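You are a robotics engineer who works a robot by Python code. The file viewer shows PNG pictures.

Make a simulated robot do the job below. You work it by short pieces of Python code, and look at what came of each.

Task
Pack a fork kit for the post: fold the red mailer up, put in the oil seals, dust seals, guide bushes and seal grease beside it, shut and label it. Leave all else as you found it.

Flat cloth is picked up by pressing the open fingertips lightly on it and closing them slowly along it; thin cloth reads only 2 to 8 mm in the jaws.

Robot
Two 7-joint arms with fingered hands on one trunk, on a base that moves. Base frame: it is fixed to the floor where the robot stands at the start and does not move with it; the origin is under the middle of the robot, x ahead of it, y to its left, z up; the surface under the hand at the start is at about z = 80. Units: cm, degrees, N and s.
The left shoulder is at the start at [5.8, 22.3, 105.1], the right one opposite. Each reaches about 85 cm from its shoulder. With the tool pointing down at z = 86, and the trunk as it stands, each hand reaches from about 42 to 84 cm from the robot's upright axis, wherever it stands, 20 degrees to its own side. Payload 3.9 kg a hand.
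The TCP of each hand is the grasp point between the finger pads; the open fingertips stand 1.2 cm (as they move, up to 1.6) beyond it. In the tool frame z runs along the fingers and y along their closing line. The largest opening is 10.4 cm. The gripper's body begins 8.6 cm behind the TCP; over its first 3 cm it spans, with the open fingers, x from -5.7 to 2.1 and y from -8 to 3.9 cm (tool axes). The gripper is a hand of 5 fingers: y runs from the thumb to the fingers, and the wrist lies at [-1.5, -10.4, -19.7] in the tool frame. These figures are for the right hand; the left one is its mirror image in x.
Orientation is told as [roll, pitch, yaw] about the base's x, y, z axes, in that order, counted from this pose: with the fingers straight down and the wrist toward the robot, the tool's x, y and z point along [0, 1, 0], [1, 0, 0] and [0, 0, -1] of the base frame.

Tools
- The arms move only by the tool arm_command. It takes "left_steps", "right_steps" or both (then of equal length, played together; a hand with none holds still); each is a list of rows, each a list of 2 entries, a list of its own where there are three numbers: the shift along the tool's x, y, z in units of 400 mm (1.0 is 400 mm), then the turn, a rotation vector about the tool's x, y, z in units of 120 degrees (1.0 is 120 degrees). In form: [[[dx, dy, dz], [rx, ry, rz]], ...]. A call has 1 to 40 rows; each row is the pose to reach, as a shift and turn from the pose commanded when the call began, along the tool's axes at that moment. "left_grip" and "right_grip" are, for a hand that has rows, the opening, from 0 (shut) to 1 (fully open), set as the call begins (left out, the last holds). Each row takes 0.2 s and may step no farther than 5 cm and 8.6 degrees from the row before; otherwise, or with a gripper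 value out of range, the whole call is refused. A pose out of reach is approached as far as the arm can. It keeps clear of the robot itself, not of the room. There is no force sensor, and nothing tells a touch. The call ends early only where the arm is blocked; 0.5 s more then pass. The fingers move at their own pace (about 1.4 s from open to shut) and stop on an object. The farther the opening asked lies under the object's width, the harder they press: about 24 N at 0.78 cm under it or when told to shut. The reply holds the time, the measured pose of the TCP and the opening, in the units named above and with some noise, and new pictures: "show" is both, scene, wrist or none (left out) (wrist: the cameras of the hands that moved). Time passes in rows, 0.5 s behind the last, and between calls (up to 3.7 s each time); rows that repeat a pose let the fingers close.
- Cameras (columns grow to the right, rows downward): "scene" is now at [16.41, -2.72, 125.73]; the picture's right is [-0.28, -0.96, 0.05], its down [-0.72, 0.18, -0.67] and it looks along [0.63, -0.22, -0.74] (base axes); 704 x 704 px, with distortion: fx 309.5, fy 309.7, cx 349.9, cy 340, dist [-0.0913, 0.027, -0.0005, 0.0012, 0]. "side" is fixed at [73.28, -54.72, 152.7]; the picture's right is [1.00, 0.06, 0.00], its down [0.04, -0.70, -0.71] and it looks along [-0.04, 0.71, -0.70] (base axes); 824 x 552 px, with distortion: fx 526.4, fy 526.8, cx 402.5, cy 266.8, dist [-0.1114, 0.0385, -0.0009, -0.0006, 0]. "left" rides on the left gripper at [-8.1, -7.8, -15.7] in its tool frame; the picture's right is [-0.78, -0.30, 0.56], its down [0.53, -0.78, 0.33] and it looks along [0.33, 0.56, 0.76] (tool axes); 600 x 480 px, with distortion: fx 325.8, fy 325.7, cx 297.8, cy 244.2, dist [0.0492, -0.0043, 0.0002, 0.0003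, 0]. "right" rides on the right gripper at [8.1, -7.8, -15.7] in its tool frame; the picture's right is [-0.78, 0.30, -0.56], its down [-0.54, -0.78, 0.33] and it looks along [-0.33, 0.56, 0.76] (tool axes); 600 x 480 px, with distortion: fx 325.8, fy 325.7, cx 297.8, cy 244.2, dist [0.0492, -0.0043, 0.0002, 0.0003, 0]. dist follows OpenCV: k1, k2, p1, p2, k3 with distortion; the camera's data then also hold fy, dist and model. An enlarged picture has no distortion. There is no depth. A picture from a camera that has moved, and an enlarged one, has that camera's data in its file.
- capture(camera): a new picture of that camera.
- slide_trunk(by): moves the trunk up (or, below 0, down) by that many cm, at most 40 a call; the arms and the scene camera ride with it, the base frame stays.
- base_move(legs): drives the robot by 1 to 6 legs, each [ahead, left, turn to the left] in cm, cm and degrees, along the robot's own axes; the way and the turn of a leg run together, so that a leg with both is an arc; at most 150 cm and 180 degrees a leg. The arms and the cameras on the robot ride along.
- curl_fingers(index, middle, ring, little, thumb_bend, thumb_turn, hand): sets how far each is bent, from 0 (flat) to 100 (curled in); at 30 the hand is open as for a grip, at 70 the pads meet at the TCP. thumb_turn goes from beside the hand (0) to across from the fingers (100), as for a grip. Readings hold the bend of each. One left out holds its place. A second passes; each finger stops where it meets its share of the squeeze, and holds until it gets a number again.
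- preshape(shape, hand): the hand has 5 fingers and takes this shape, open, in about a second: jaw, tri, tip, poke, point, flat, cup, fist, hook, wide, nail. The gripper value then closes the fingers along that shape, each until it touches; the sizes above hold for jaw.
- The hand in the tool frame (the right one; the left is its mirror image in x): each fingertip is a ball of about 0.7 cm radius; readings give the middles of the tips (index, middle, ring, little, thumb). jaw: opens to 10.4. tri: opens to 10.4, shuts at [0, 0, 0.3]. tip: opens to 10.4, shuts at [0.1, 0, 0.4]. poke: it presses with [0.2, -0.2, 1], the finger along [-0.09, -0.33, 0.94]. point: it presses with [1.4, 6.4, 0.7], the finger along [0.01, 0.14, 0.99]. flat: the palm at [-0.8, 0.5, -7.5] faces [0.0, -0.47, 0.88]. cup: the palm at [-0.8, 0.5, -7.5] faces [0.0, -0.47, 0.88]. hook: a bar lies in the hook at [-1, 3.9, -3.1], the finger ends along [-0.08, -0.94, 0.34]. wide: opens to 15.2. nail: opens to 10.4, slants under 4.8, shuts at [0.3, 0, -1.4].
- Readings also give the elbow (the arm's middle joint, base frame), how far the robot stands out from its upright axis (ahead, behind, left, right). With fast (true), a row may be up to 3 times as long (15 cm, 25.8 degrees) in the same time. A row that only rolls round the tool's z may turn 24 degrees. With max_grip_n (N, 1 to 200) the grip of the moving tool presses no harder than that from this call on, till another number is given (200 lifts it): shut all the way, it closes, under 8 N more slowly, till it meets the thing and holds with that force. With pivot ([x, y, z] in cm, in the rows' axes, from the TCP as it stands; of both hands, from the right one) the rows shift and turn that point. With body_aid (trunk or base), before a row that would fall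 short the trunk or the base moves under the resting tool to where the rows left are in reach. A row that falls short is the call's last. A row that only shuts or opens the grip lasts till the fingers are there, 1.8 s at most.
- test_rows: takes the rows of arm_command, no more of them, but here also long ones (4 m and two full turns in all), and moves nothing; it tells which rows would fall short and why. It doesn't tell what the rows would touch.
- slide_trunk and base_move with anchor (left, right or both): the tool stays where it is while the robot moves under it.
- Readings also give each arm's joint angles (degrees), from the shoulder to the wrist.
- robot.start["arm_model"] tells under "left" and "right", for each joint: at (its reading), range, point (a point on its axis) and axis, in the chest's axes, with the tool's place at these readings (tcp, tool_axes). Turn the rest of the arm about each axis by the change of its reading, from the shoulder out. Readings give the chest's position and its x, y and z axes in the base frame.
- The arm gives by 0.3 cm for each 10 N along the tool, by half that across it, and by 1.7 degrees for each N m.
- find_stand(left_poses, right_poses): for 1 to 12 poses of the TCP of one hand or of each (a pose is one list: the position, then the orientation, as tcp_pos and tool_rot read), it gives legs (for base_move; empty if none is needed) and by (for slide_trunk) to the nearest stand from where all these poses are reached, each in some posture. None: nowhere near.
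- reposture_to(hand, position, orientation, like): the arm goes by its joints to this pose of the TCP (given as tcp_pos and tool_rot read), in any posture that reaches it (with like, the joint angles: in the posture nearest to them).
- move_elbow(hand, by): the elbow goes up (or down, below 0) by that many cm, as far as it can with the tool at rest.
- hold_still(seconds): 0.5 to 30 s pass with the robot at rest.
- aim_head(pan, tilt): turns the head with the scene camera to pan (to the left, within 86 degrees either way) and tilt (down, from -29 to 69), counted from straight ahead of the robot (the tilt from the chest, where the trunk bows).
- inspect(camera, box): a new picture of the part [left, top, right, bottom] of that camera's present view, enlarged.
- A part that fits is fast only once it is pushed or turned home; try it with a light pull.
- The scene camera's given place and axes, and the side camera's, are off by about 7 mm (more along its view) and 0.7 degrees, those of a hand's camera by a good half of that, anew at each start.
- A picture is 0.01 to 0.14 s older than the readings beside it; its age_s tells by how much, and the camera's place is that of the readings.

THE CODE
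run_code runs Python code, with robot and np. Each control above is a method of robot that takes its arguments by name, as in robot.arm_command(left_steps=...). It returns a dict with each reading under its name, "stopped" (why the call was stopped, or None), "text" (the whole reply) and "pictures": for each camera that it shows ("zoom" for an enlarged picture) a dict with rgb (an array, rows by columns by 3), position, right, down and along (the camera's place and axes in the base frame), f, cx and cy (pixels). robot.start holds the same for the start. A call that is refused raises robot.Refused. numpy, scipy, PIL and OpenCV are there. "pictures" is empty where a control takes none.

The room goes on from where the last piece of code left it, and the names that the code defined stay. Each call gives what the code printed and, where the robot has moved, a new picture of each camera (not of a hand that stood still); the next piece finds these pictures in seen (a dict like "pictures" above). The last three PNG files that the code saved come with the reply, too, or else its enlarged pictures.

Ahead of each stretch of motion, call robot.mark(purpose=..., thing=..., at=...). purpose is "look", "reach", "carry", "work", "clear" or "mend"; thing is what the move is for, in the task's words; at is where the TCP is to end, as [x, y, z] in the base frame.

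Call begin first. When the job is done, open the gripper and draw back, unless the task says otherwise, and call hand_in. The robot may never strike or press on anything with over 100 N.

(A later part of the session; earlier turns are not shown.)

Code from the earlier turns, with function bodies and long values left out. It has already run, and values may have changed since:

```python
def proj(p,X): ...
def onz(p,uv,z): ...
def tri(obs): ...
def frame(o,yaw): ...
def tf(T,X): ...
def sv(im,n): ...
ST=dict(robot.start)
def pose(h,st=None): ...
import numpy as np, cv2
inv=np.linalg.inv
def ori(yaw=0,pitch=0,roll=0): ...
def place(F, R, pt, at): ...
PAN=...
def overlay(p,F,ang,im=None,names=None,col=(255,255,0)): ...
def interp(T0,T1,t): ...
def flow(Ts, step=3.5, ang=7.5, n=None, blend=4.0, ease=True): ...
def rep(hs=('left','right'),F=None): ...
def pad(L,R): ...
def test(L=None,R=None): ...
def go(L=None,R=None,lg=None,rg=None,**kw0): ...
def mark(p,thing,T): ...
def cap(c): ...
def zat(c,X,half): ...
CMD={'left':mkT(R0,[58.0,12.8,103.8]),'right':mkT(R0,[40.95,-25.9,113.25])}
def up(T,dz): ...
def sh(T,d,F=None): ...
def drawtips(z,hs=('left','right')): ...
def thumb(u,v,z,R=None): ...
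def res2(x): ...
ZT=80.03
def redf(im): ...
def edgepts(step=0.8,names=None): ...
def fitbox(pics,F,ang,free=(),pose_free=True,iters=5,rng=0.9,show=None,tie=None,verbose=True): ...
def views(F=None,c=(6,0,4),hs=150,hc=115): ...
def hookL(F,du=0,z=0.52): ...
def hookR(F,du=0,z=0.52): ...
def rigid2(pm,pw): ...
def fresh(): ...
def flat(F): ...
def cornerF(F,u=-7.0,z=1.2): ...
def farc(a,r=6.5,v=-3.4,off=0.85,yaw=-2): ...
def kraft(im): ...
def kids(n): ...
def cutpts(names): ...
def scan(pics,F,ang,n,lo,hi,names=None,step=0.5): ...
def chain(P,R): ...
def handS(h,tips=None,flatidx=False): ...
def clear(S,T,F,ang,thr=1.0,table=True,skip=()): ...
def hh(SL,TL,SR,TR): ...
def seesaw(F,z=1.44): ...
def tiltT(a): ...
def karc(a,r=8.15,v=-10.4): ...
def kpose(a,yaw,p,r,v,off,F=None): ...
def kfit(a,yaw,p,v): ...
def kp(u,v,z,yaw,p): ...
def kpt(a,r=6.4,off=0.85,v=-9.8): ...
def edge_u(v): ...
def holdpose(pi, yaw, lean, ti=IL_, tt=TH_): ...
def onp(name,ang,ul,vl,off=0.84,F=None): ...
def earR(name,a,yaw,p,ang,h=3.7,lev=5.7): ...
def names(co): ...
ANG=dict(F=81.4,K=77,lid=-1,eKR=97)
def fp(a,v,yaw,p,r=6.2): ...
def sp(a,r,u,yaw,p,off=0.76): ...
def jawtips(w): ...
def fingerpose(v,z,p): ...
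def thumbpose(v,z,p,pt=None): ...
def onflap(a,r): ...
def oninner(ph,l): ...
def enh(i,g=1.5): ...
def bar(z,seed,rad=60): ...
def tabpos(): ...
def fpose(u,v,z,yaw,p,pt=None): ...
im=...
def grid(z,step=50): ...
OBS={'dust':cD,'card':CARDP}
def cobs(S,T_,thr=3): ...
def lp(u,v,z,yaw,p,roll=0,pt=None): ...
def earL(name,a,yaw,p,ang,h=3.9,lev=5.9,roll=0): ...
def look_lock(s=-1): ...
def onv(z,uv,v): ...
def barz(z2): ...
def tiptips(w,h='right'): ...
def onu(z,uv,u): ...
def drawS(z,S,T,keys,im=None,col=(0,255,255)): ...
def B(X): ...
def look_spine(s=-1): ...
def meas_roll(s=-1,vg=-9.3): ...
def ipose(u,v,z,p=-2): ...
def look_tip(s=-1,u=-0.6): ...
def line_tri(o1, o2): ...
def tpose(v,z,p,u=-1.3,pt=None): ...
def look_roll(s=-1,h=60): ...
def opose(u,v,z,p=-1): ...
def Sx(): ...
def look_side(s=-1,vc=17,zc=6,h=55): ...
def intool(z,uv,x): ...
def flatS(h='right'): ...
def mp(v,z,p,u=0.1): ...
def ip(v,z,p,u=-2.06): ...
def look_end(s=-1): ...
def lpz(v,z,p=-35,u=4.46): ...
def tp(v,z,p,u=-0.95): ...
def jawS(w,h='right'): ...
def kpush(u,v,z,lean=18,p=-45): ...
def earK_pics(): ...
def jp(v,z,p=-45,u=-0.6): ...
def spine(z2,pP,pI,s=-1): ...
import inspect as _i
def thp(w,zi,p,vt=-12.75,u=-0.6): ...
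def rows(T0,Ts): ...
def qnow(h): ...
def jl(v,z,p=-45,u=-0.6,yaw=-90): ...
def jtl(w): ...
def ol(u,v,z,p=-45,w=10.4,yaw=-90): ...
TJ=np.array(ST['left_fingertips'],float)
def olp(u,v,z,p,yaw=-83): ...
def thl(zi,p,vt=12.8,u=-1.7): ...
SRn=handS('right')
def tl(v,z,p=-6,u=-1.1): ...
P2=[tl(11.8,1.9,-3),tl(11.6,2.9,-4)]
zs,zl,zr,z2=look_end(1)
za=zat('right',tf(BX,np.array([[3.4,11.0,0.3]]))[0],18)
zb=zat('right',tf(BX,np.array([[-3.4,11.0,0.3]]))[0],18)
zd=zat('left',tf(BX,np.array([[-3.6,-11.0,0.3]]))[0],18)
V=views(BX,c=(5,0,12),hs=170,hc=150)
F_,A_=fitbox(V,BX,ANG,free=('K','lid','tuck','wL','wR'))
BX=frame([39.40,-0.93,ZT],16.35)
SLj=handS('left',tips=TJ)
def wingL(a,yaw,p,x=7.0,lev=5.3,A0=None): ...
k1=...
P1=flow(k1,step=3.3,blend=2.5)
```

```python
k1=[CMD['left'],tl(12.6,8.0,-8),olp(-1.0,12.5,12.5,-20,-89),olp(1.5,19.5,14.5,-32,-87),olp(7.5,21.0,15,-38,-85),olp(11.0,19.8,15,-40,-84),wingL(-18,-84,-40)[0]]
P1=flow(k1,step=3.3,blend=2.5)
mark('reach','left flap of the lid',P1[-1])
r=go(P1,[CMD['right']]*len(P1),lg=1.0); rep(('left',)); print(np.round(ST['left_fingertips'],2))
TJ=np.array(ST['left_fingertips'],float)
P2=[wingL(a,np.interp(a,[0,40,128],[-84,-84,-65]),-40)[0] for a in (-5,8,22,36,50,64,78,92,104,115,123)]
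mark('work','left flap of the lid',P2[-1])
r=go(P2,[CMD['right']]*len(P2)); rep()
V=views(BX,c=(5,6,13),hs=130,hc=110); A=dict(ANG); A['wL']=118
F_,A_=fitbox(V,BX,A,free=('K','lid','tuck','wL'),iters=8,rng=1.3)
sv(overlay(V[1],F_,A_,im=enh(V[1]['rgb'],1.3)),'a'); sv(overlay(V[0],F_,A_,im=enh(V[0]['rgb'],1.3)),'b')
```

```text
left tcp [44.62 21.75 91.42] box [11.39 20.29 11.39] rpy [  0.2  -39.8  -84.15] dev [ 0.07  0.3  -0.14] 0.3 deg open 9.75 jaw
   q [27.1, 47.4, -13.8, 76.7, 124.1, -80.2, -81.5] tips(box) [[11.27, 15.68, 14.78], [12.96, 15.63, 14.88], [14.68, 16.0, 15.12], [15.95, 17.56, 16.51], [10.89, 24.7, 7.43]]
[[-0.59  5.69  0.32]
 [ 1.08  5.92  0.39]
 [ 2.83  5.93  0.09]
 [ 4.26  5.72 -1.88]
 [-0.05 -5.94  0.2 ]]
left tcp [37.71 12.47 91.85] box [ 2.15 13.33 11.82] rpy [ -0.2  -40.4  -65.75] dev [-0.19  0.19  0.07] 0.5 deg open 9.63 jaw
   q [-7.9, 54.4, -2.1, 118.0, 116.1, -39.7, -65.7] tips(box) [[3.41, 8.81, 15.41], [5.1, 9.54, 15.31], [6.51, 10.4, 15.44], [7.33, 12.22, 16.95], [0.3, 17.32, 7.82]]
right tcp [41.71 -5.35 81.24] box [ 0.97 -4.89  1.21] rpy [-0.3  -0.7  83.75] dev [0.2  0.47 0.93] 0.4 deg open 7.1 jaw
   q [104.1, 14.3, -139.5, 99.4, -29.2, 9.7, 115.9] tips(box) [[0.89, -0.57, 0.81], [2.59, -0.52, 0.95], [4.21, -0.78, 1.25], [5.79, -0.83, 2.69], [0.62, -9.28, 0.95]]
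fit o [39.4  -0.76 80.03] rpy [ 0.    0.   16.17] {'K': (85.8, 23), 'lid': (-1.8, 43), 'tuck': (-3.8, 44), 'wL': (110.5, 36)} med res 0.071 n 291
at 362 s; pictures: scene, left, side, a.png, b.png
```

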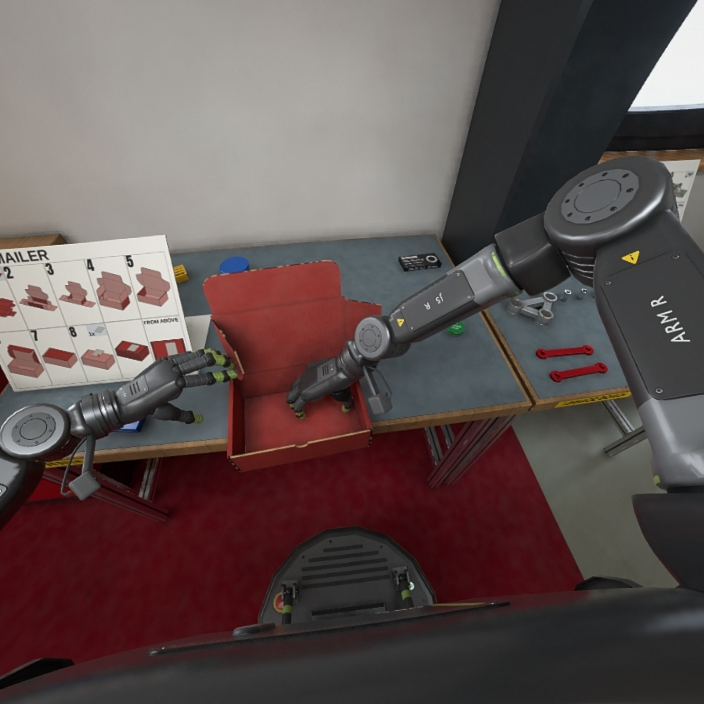

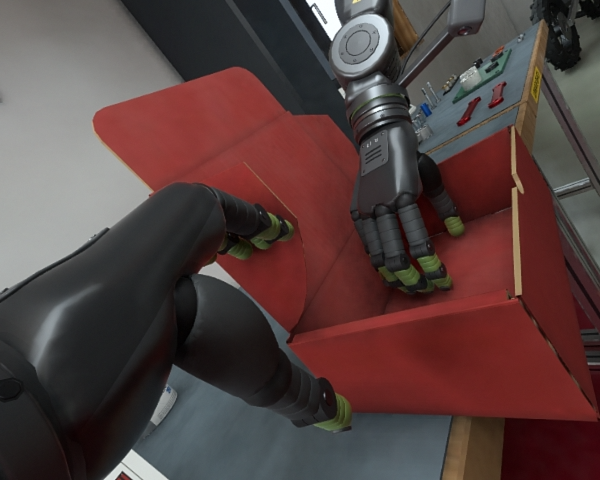

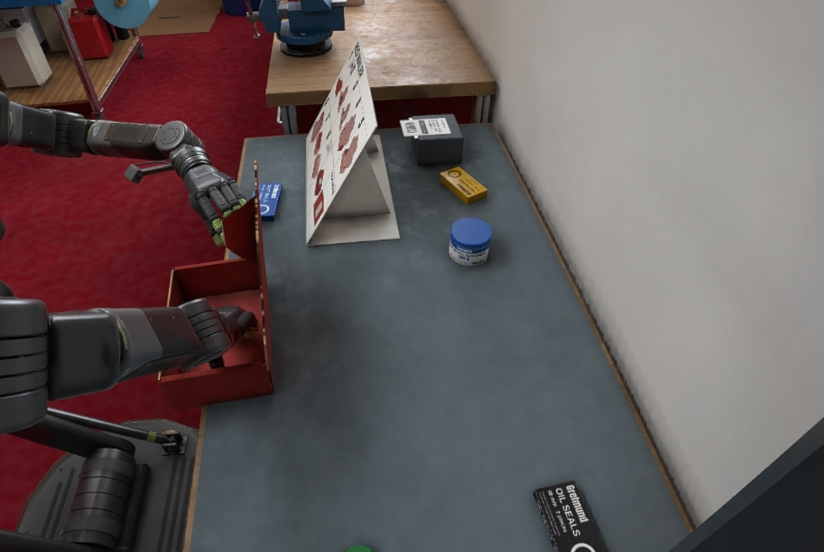

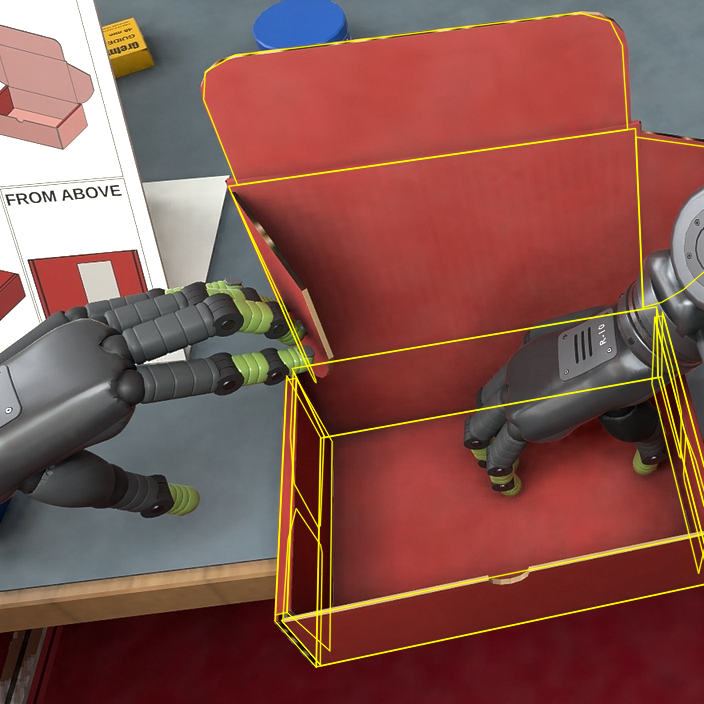

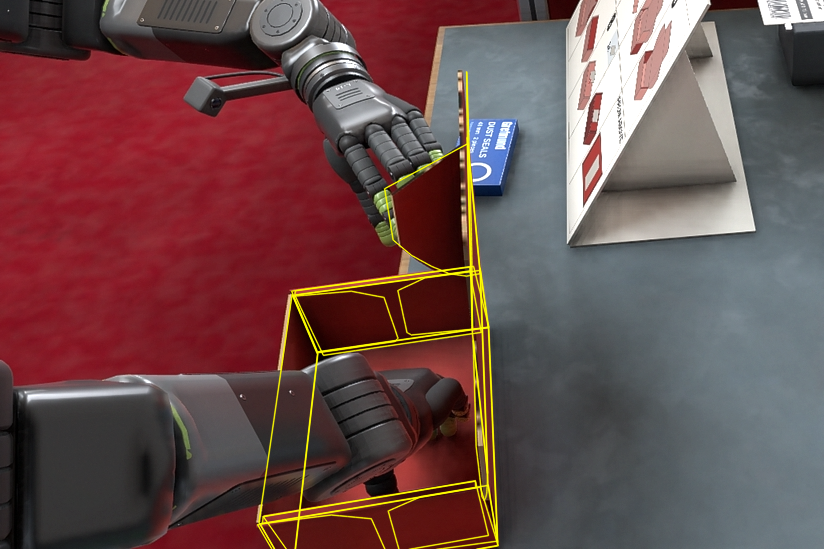

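```python
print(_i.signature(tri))
for a,b in [((386,188),(305,290)),((392,240),(330,358))]:
    X=tri([V[0],V[1]],[a,b]); X=X[0] if isinstance(X,tuple) else X
    x=B(np.array(X).reshape(1,3))[0]; print(x.round(2),'angle',90+np.degrees(np.arcsin((10.83-x[1])/6.88)))
zl=zat('left',tf(BX,np.array([[3,9,15]]))[0],130)
im=enh(zl['rgb'],1.5)
for a,c in ((112,(255,255,0)),(120,(0,255,255))):
    A=dict(A_); A['wL']=a; im=overlay(zl,BX,A,im=im,names=['wL'],col=c)
sv(im,'a')
```

```text
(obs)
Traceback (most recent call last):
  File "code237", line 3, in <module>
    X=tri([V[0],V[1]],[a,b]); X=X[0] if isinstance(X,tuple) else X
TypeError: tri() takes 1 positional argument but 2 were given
at 362 s; pictures: none, as the robot has not moved
```

```python
for a,b in [((386,188),(305,290)),((392,240),(330,358))]:
    X=tri([(V[0],a),(V[1],b)]); print(X); X=X[0] if isinstance(X,tuple) else X
    x=B(np.array(X).reshape(1,3))[0]; print(x.round(2),'angle',90+np.degrees(np.arcsin((10.83-x[1])/6.88)))
zl=zat('left',tf(BX,np.array([[3,9,15]]))[0],130)
im=enh(zl['rgb'],1.5)
for a,c in ((112,(255,255,0)),(120,(0,255,255))):
    A=dict(A_); A['wL']=a; im=overlay(zl,BX,A,im=im,names=['wL'],col=c)
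sv(im,'a')
```

```text
(array([ 40.61,   7.2 , 101.04]), [0.17307480223770844, 0.17307480223769015])
[ 3.45  7.46 21.01] angle 119.32911819208007
(array([39.93,  7.03, 95.93]), [0.0895975371183391, 0.08959753711834695])
[ 2.75  7.49 15.9 ] angle 119.04295005462545
at 364 s; pictures: a.png
```

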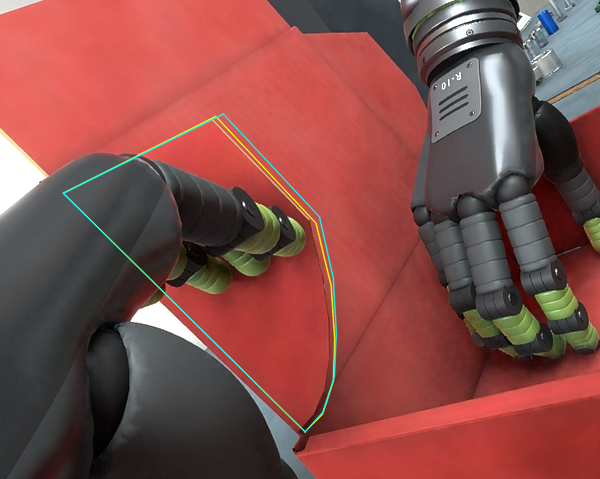

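```python
print([k for k in ST.keys()]); print({k:ST[k] for k in ST if not k.startswith(('left','right','pictures','text'))})
zo_s=zat('scene',np.array([94,-29,81]),30); zo_d=zat('side',np.array([93,-27,81]),60)
zb_d=zat('side',np.array([80,49,81]),40); zb_s=zat('scene',np.array([80,46,81]),30)
sv(grid(dict(rgb=np.concatenate([enh(zo_s['rgb'],1.4)[76:628],enh(zo_d['rgb'],1.6)[:552]],1))),'a') if zo_d['rgb'].shape[0]>=552 else None
print(zo_s['rgb'].shape,zo_d['rgb'].shape,zb_d['rgb'].shape)
sv(grid(dict(rgb=enh(zo_s['rgb'],1.5))),'a'); sv(grid(dict(rgb=enh(zo_d['rgb'],1.7))),'b'); sv(grid(dict(rgb=enh(zb_d['rgb'],1.4))),'c')
```

```text
['stopped', 'text', 'clock', 'left_tcp_pos', 'left_tool_rot', 'left_opening', 'left_shape', 'left_bend', 'left_fingertips', 'left_joint angles', 'left_elbow', 'right_tcp_pos', 'right_tool_rot', 'right_opening', 'right_shape', 'right_bend', 'right_fingertips', 'right_joint angles', 'right_elbow', 'trunk travel left (down, up)', 'robot x, y, heading', 'stands out', 'chest position', 'chest axes', 'head pan, tilt', 'pictures', 'arm_model', "left joints allow a turn about the tool's z of", "right joints allow a turn about the tool's z of"]
{'stopped': None, 'clock': 362.0, 'trunk travel left (down, up)': [-29.0, 10.2], 'robot x, y, heading': [3.79, -13.57, 10.1], 'stands out': [45.4, 37.5, 57.0, 36.0], 'chest position': [1.64, -13.72, 118.02], 'chest axes': [[0.9839, 0.1752, -0.0367], [-0.1754, 0.9845, -0.002], [0.0358, 0.0085, 0.9993]], 'head pan, tilt': [-6.1, 47.9], 'arm_model': {'left': {'at': [64.9, 8.07, -22.2, 101.52, 15.49, -115.02, 25.83], 'range': [[-66.0, 170.0], [-23.0, 147.0], [-147.0, 147.0], [2.0, 144.0], [-164.0, 164.0], [-115.0, 115.0], [-172.0, 172.0]], 'point': [[3.85, 15.47, -0.37], [3.86, 22.42, -0.38], [12.68, 23.79, -4.49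], [34.14, 26.25, -12.45], [38.5, 22.57, -4.39], [43.66, 14.47, 13.8], [47.66, 14.47, 10.03]], 'axis': [[-0.0002, -1.0, 0.0011], [0.4223, 0.0009, 0.9064], [-0.8975, -0.1398, 0.4183], [-0.0419, -0.9171, -0.3964], [-0.2509, 0.3937, -0.8843], [-0.2986, -0.9005, -0.3161], [-0.7282, 0.0009, 0.6854]], 'slides': [False, False, False, False, False, False, False], 'tcp': [57.29, 12.95, -3.87], 'tool_axes': [[0.0001, 1.0, -0.0012], [0.9856, 0.0001, 0.1691], [0.1691, -0.0012, -0.9856]]}, 'right': {'at': [84.05, 57.07, -30.5, 130.6, 76.81, -114.94, 56.41], 'range': [[-66.0, 170.0], [-23.0, 147.0], [-147.0, 147.0], [2.0, 144.0], [-164.0, 164.0], [-115.0, 115.0], [-172.0, 172.0]], 'point': [[3.85, -15.24, -0.34], [3.85, -22.19, -0.33], [9.16, -30.44, -0.87], [22.58, -49.14, -0.49], [24.42, -42.73, 6.81], [25.17, -27.18, 20.24], [29.18, -27.18, 16.47]], 'axis': [[-0.0002, -1.0, 0.0011], [-0.1018, -0.0011, -0.9948], [0.5406, -0.8395, -0.0544], [-0.6679, -0.4676, 0.579], [0.0366, 0.7564, 0.6531], [0.5713, -0.552, 0.6073], [0.728, -0.0008, -0.6856]], 'slides': [False, False, False, False, False, False, False], 'tcp': [38.8, -25.7, 2.56], 'tool_axes': [[-0.0004, 1.0, -0.0016], [0.9856, 0.0006, 0.1688], [0.1688, -0.0015, -0.9856]]}}}
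(704, 704, 3) (549, 824, 3) (549, 824, 3)
at 367 s; pictures: a.png, b.png, c.png
```

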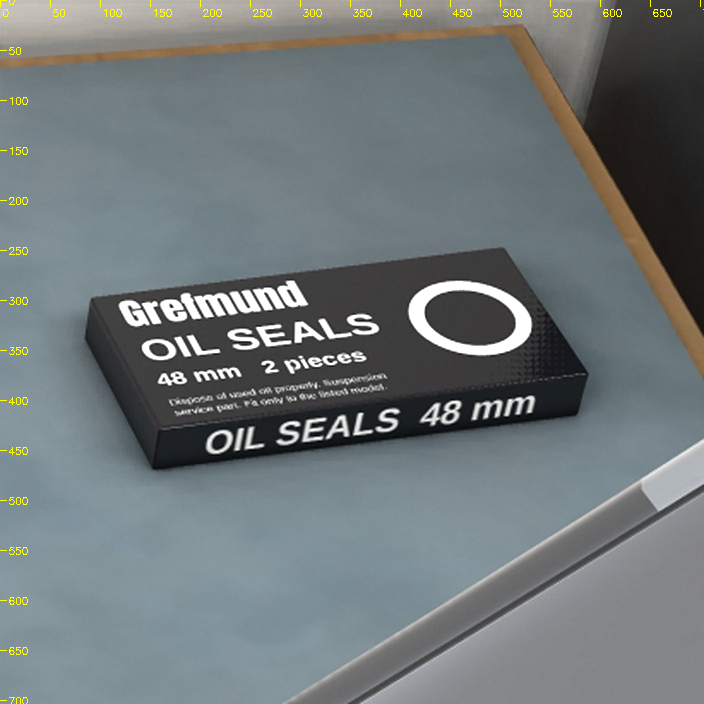

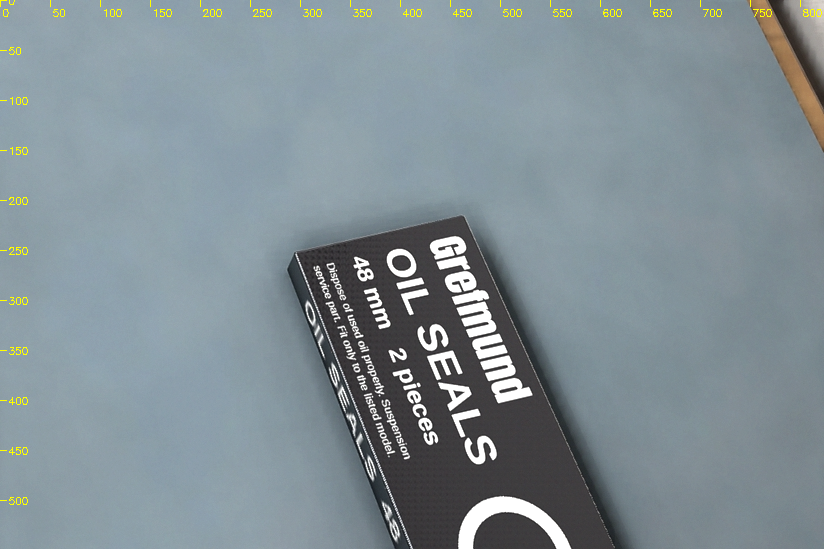

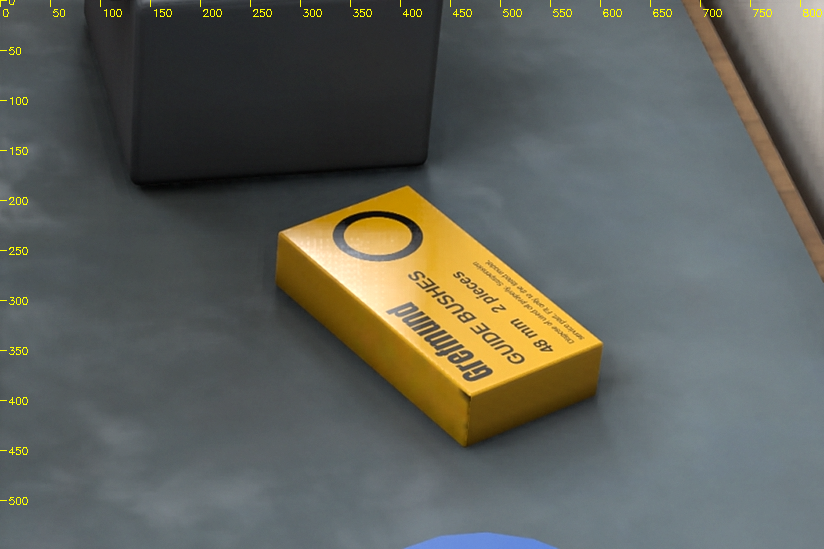

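```python
f1=lambda z,uv,h: np.array(onz(z,uv,h)).ravel()
for a,b in [((91,298),(463,215)),((159,429),(296,253))]:
    print('tri',tri([(zo_s,a),(zo_d,b)]))
for uv in [(153,469),(579,414),(85,338)]: print('oil bottom',f1(zo_s,uv,ZT).round(2))
print('side bottom',f1(zo_d,(288,269),ZT).round(2))
for h in (1.5,1.8):
    print(h,[f1(zo_s,uv,ZT+h).round(2).tolist() for uv in [(91,298),(159,429),(588,373),(503,247)]],[f1(zo_d,uv,ZT+h).round(2).tolist() for uv in [(463,215),(296,253)]])
for uv in [(276,283),(467,447),(597,393)]: print('bush bottom',f1(zb_d,uv,ZT).round(2))
for h in (2.0,2.3,2.6):
    print(h,[f1(zb_d,uv,ZT+h).round(2).tolist() for uv in [(279,233),(471,397),(602,343),(408,186)]])
zl_d=zat('side',np.array([75,63,87]),50); sv(grid(dict(rgb=enh(zl_d['rgb'],1.3))),'a')
sv(grid(dict(rgb=enh(zb_s['rgb'],1.3))),'b')
zk=zat('side',np.array([64,42,92]),135); sv(grid(dict(rgb=enh(zk['rgb'],1.2))),'c')
```

```text
tri (array([ 95.52, -21.87,  81.43]), [0.02476824809823656, 0.024768248098239454])
tri (array([ 89.91, -23.48,  81.36]), [0.012455499507891323, 0.012455499507887189])
oil bottom [ 89.96 -23.52  80.03]
oil bottom [ 93.22 -35.04  80.03]
oil bottom [ 95.64 -21.9   80.03]
side bottom [ 89.9  -23.45  80.03]
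1.5 [[95.34, -21.87, 81.53], [89.66, -23.45, 81.53], [92.96, -34.91, 81.53], [98.6, -33.27, 81.53]] [[95.5, -21.89, 81.53], [89.87, -23.54, 81.53]]
1.8 [[94.9, -21.81, 81.83], [89.25, -23.4, 81.83], [92.53, -34.79, 81.83], [98.14, -33.16, 81.83]] [[95.4, -22.02, 81.83], [89.8, -23.67, 81.83]]
bush bottom [75.3  49.94 80.03]
bush bottom [81.79 41.08 80.03]
bush bottom [86.22 44.4  80.03]
2.0 [[75.29, 50.06, 82.03], [81.74, 41.14, 82.03], [86.16, 44.48, 82.03], [79.76, 53.32, 82.03]]
2.3 [[75.28, 49.61, 82.33], [81.7, 40.74, 82.33], [86.1, 44.06, 82.33], [79.73, 52.87, 82.33]]
2.6 [[75.27, 49.17, 82.63], [81.67, 40.33, 82.63], [86.05, 43.64, 82.63], [79.71, 52.41, 82.63]]
at 370 s; pictures: a.png, b.png, c.png
```

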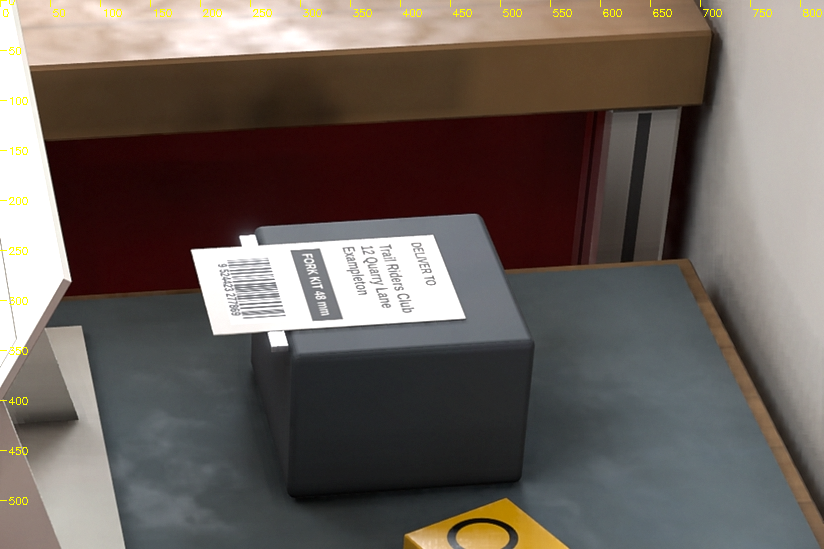

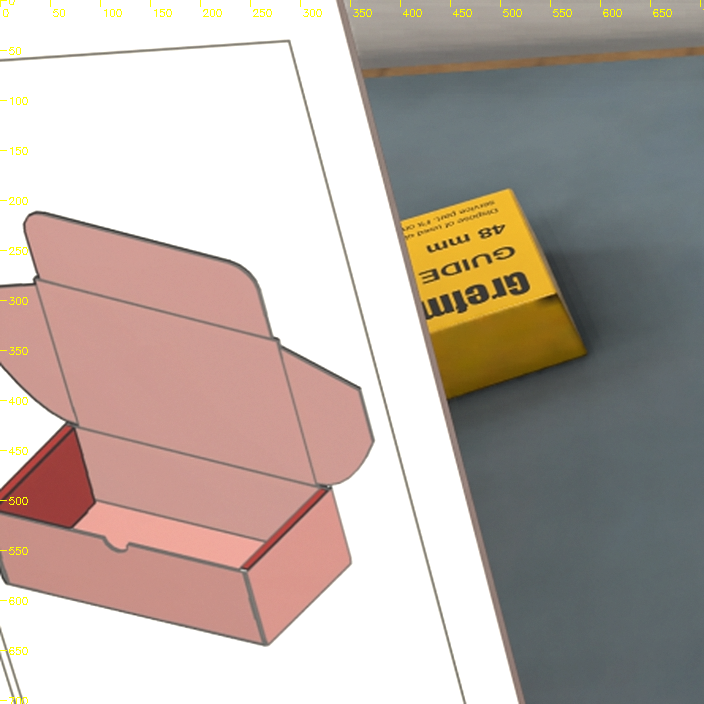

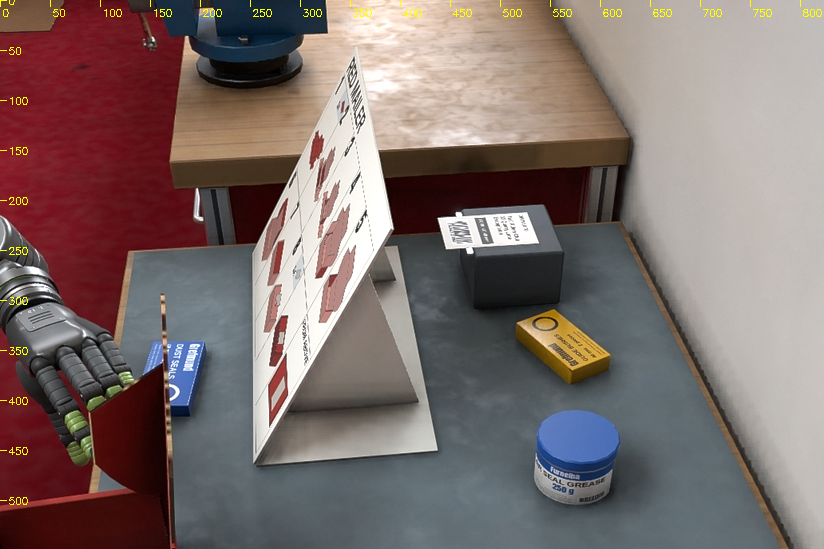

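```python
OIL=np.array([94.38,-28.45,ZT]); OILH=16.0
BUSH=np.array([80.75,47.2,ZT]); BUSHH=36.6
for a,b in [((471,397),(556,295)),((602,343),(511,189)),((467,447),(586,353))]: print('bush tri',tri([(zb_d,a),(zb_s,b)]))
b1=f1(zl_d,(290,498),ZT); b2=f1(zl_d,(522,483),ZT); print('disp bottom',b1.round(2),b2.round(2))
for h in (6,6.5,7,7.5,8):
    print(h,[f1(zl_d,uv,ZT+h).round(1).tolist()[:2] for uv in [(288,355),(534,342),(480,213),(256,226)]],'label',[f1(zl_d,uv,ZT+h).round(1).tolist()[:2] for uv in [(191,250),(435,235),(466,318),(214,335)]])
print('card base',[f1(zk,uv,ZT).round(1).tolist() for uv in [(255,465),(438,450),(399,247),(290,411),(417,402),(394,279)]])
print('jar',[f1(zk,uv,ZT).round(1).tolist() for uv in [(574,504)]], 'table corners',[f1(zk,uv,ZT).round(1).tolist() for uv in [(128,251),(628,221)]])
print('bench',[f1(zk,uv,h).round(1).tolist() for uv in [(170,163),(628,137)] for h in (85,90)])
print(OBS)
print(robot.start['stands out'],robot.start['chest position'],robot.start['chest axes'])
```

```text
bush tri (array([81.72, 40.91, 82.22]), [0.020370178139369612, 0.02037017813939915])
bush tri (array([86.1 , 44.05, 82.36]), [0.02140671051093434, 0.02140671051092823])
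bush tri (array([81.79, 40.94, 80.18]), [0.033858292220494586, 0.03385829222050264])
disp bottom [70.03 55.6  80.03] [80.67 57.7  80.03]
6 [[69.7, 58.0], [80.7, 60.0], [78.3, 71.8], [67.5, 69.6]] label [[64.6, 67.1], [76.1, 69.5], [77.6, 61.9], [66.2, 59.4]]
6.5 [[69.7, 57.1], [80.7, 59.1], [78.2, 70.9], [67.6, 68.7]] label [[64.7, 66.2], [76.1, 68.5], [77.6, 61.0], [66.3, 58.6]]
7 [[69.7, 56.3], [80.6, 58.3], [78.2, 69.9], [67.6, 67.8]] label [[64.7, 65.2], [76.1, 67.6], [77.6, 60.1], [66.3, 57.7]]
7.5 [[69.7, 55.4], [80.6, 57.4], [78.2, 69.0], [67.7, 66.8]] label [[64.8, 64.3], [76.1, 66.7], [77.5, 59.2], [66.4, 56.9]]
8 [[69.8, 54.6], [80.5, 56.6], [78.1, 68.0], [67.7, 65.9]] label [[64.9, 63.4], [76.0, 65.8], [77.5, 58.4], [66.4, 56.0]]
card base [[48.6, 24.9, 80.0], [67.5, 28.7, 80.0], [59.2, 69.8, 80.0], [50.7, 34.0, 80.0], [64.6, 36.7, 80.0], [59.3, 61.8, 80.0]]
jar [[81.7, 21.6, 80.0]] table corners [[23.2, 65.8, 80.0], [90.5, 79.4, 80.0]]
bench [[25.7, 81.4, 85.0], [29.2, 71.4, 90.0], [90.7, 95.3, 85.0], [89.4, 84.2, 90.0]]
{'dust': array([[39.99, 32.2 , 81.53],
       [38.94, 44.1 , 81.53],
       [33.05, 43.63, 81.53],
       [34.1 , 31.73, 81.53]]), 'card': array([[ 48.66,  24.53,  79.93],
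       [ 63.63,  27.57, 106.3 ],
       [ 55.17,  68.53, 106.1 ],
       [ 40.23,  66.47,  80.13]])}
[65.6, 42.3, 32.4, 57.2] [1.99, -0.04, 106.01] [[0.9857, 0.0002, -0.1685], [0.0, 1.0, 0.0011], [0.1685, -0.0011, 0.9857]]
at 370 s; pictures: none, as the robot has not moved
```

```python
def Tb(xyz,yaw,p=0,roll=0): return place(frame([0,0,0],0),ori(yaw,p,roll),np.zeros(3),xyz)
print(Tb([1,2,3],0).round(2))
DUST=np.array([36.52,37.92,ZT]); DUSTH=5.05
DF=frame(DUST,DUSTH)
GD=place(DF,ori(0,0),np.zeros(3),[0,-0.4,1.45])
BXn=frame([55.7,-8.0,ZT],11.5)
kL=[CMD['left'],wingL(126,-65,-40)[0],olp(2.5,13.5,15.3,-38,-63),olp(2.0,21,15.5,-28,-52),up(GD,9.0),up(GD,5.5)]
PLx=[kL[1]]+flow(kL[1:],step=3.3,blend=3)
n=len(PLx); print(n)
Ract=up(CMD['right'],0.4)
PRx=[CMD['right'],CMD['right'],up(CMD['right'],0.2),Ract]
m=n-len(PRx)
for i in range(1,m+1):
    s=i/m; s=s*s*(3-2*s)
    PRx.append(interp(BX,BXn,s)@inv(BX)@Ract)
A=dict(ANG); A['wL']=88
for T in PLx: print(T[:3,3].round(1),clear(SLj,T,BX,A,1.5),cobs(SLj,T,3))
_=test(PLx,PRx)
```

```text
[[ 0.  1.  0.  1.]
 [ 1.  0.  0.  2.]
 [ 0.  0. -1.  3.]
 [ 0.  0.  0.  1.]]
14
[38.1 12.1 91.8] {'f0:wL': -1.0, 'f1:wL': -1.0, 'f2:lid': 1.2, 'f2:wL': -0.9, 'f3:lid': 1.0, 'f3:wL': 0.6} {}
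[37.1 13.6 91.9] {'f0:wL': -0.9, 'f1:wL': -0.7, 'f2:wL': 0.3} {}
[35.5 16.2 92.1] {'f0:wL': 1.4} {}
[34.  18.8 92.4] {} {}
[32.6 21.5 92.8] {} {}
[32.  24.1 92.9] {} {}
[32.6 26.2 92.6] {} {}
[33.3 28.2 92.2] {} {}
[34.  30.3 91.8] {} {}
[34.7 32.3 91.5] {} {}
[35.4 34.3 91.1] {} {}
[36.1 36.3 90.6] {} {}
[36.6 37.5 88.4] {} {}
[36.6 37.5 87. ] {} {}
every row is in reach
left fingertips at the last pose, as now bent (base frame): [[42.2, 37.5, 86.7], [42.3, 39.2, 86.6], [42.1, 40.9, 87.0], [41.8, 42.4, 88.9], [30.6, 37.1, 86.8]]
right fingertips at the last pose, as now bent (base frame): [[56.5, -8.8, 80.4], [58.2, -8.4, 80.5], [59.9, -8.3, 80.8], [61.4, -8.0, 82.2], [58.0, -17.5, 80.5]]
at 372 s; pictures: scene, side
```

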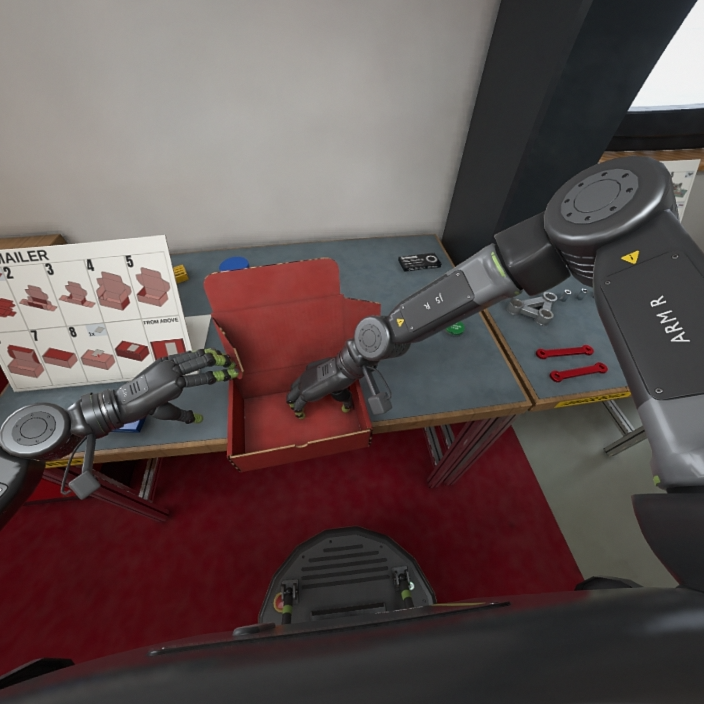

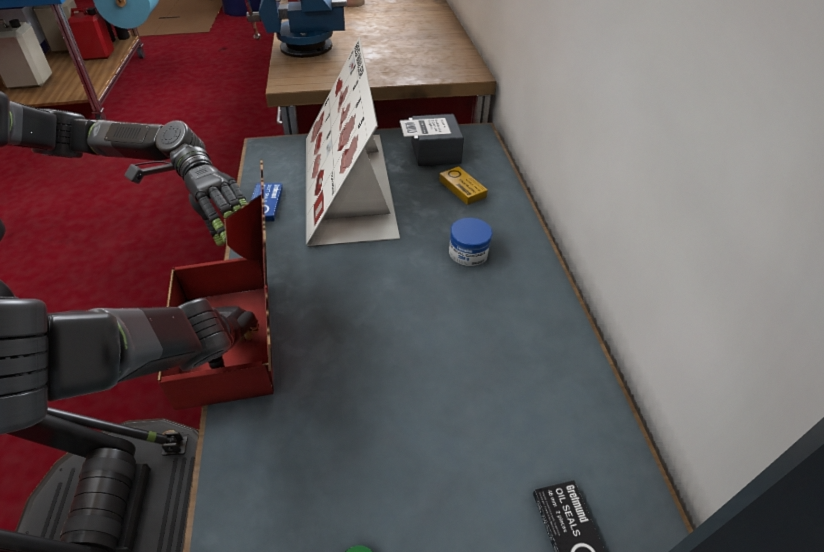

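```python
mark('carry','mailer',PRx[-1])
r=go(PLx,PRx,lg=0.84); rep()
A=dict(ANG); A.update(wL=88,K=85,lid=-3)
V=views(BXn,c=(3,0,10),hs=150,hc=110)
F_,A_=fitbox(V,BXn,A,free=('K','lid','tuck','wL','wR'),iters=8,rng=1.5)
sv(overlay(V[1],F_,A_,im=enh(V[1]['rgb'],1.3)),'a'); sv(overlay(V[0],F_,A_,im=enh(V[0]['rgb'],1.3)),'b')
```

```text
left tcp [36.54 37.63 87.01] box [ 8.11 37.81  6.98] rpy [  0.    -0.3  -11.15] dev [0.02 0.11 0.03] 0.3 deg open 8.63 jaw
   q [-49.1, 88.6, 31.7, 110.1, 66.2, -36.8, 25.3] tips(box) [[12.99, 36.23, 6.61], [13.45, 37.97, 6.65], [13.59, 39.47, 6.99], [13.61, 41.03, 8.52], [3.05, 38.8, 6.68]]
right tcp [ 57.6  -12.8   81.48] box [ 14.12 -16.51   1.45] rpy [-0.1  -0.2  78.75] dev [0.16 0.27 0.77] 0.9 deg open 6.9 jaw
   q [94.1, 23.6, -128.4, 68.8, -26.7, 37.4, 101.5] tips(box) [[14.34, -12.0, 1.08], [16.05, -12.37, 1.19], [17.71, -12.7, 1.44], [19.06, -12.85, 2.87], [12.99, -20.48, 1.13]]
fit o [53.54 -7.53 80.43] rpy [-0.    0.   15.43] {'K': (71.5, 1), 'lid': (16.7, 14), 'tuck': (-3.6, 54), 'wL': (92.6, 20), 'wR': (2.6, 6)} med res 0.069 n 339
at 376 s; pictures: scene, right, left, side, a.png, b.png
```

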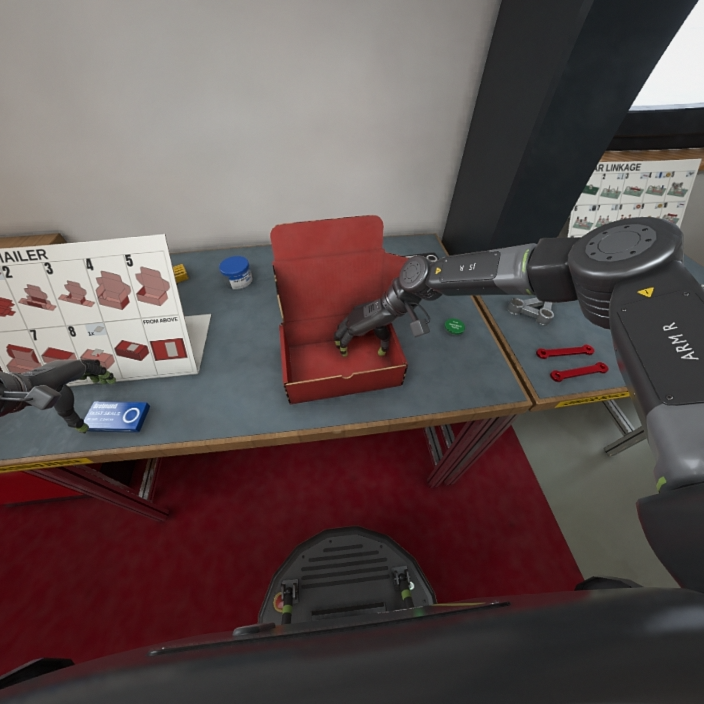

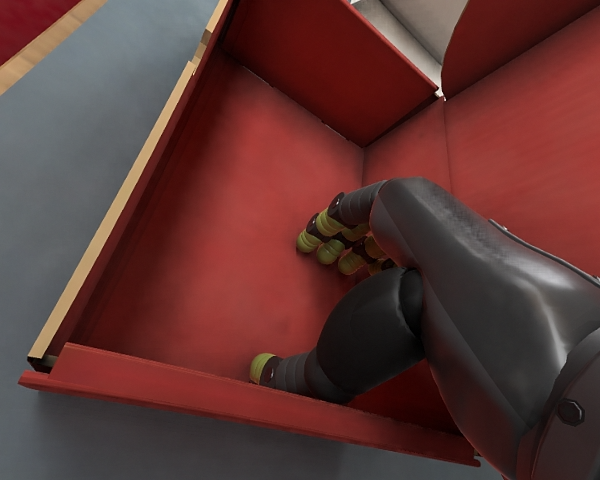

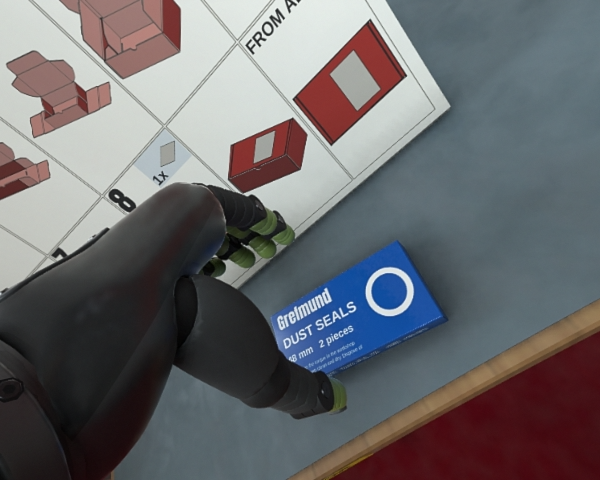

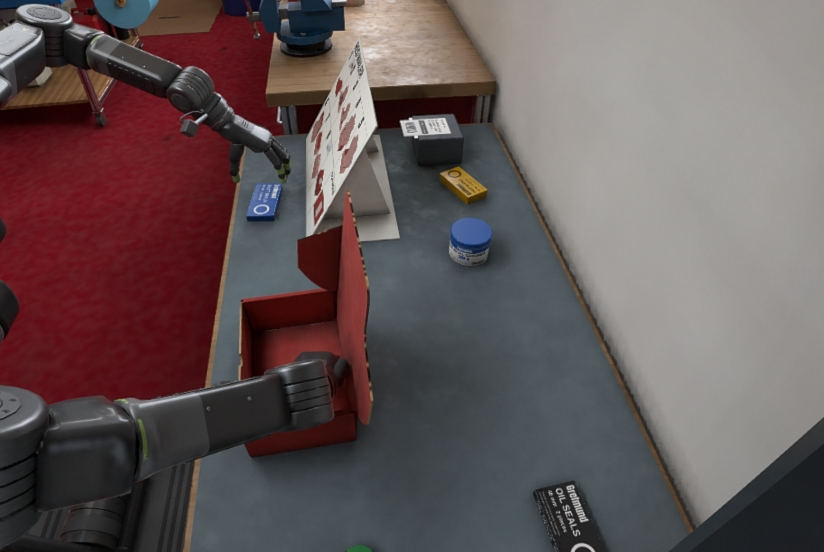

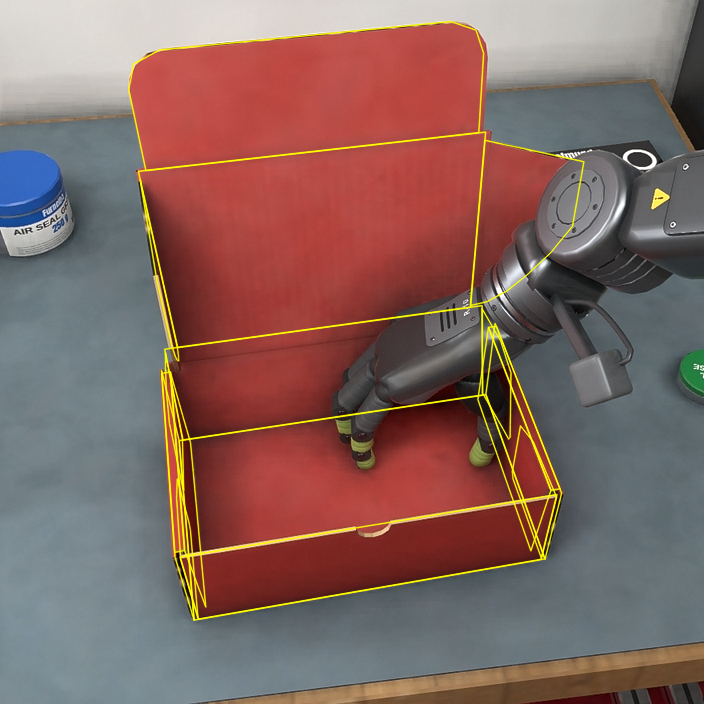

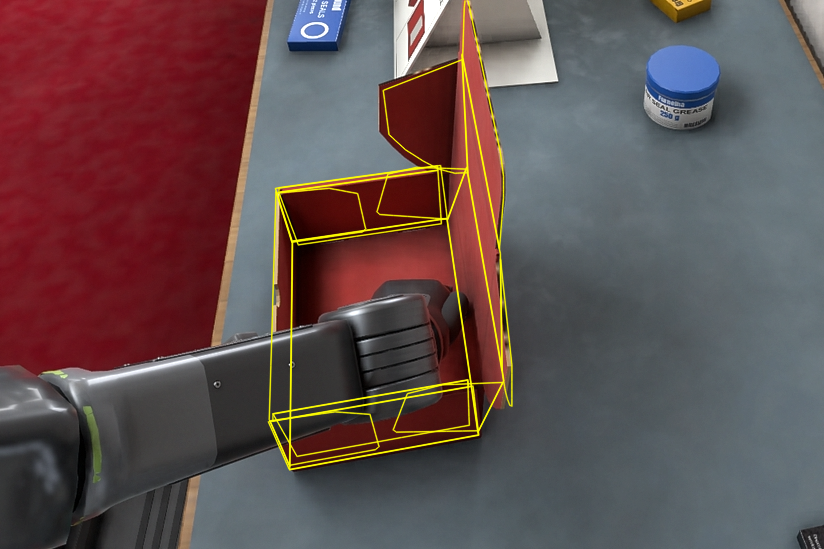

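```python
A=dict(ANG); A.update(wL=88,K=83.5,lid=0,tuck=0)
F_,A_=fitbox(V,frame([53.6,-7.5,ZT],15.4),A,free=('lid','tuck','wL'),iters=8,rng=0.7)
BX=frame([F_[0,3],F_[1,3],ZT],np.degrees(np.arctan2(F_[1,0],F_[0,0]))); ANG.update(A_)
rep(('right',))
SRn=handS('right'); print(clear(SRn,pose('right'),BX,ANG,1.5,table=False,skip=('base',)))
pl=cap('left'); im=pl['rgb'].copy()
P=proj(pl,OBS['dust']); 
for p_ in np.array(P).reshape(-1,2): cv2.circle(im,(int(round(p_[0])),int(round(p_[1]))),2,(255,255,0),-1)
sv(im,'a')
zz=robot.inspect(camera='left',box=[210,10,430,200])['pictures']['zoom']; sv(enh(zz['rgb'],1.1),'b')
sv(overlay(V[1],BX,ANG,im=enh(V[1]['rgb'],1.3)),'c')
```

```text
fit o [53.59 -7.43 80.26] rpy [ 0.   0.  15.4] {'lid': (-1.4, 16), 'tuck': (2.8, 55), 'wL': (93.7, 42)} med res 0.071 n 352
right tcp [ 57.6  -12.8   81.48] box [ 2.44 -6.24  1.45] rpy [-0.1 -0.2 79.7] dev [0.15 0.27 0.77] 0.9 deg open 6.9 jaw
   q [94.1, 23.6, -128.4, 68.8, -26.7, 37.4, 101.5] tips(box) [[2.58, -1.72, 1.08], [4.3, -2.06, 1.19], [5.96, -2.37, 1.44], [7.32, -2.5, 2.87], [1.37, -10.22, 1.13]]
{'f2:K': 0.8, 'f2:lid': 1.4, 'f3:K': -0.3, 'f3:lid': -0.1, 'thumb:eFR': 1.4, 'thumb:eKR': 0.5, 'thumb:SR': 0.8, 'thumb:PR': 0.5, 'thumb:IR': -0.0, 'palm:K': 1.2, 'palm:lid': 0.2}
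at 376 s; pictures: a.png, b.png, c.png
```

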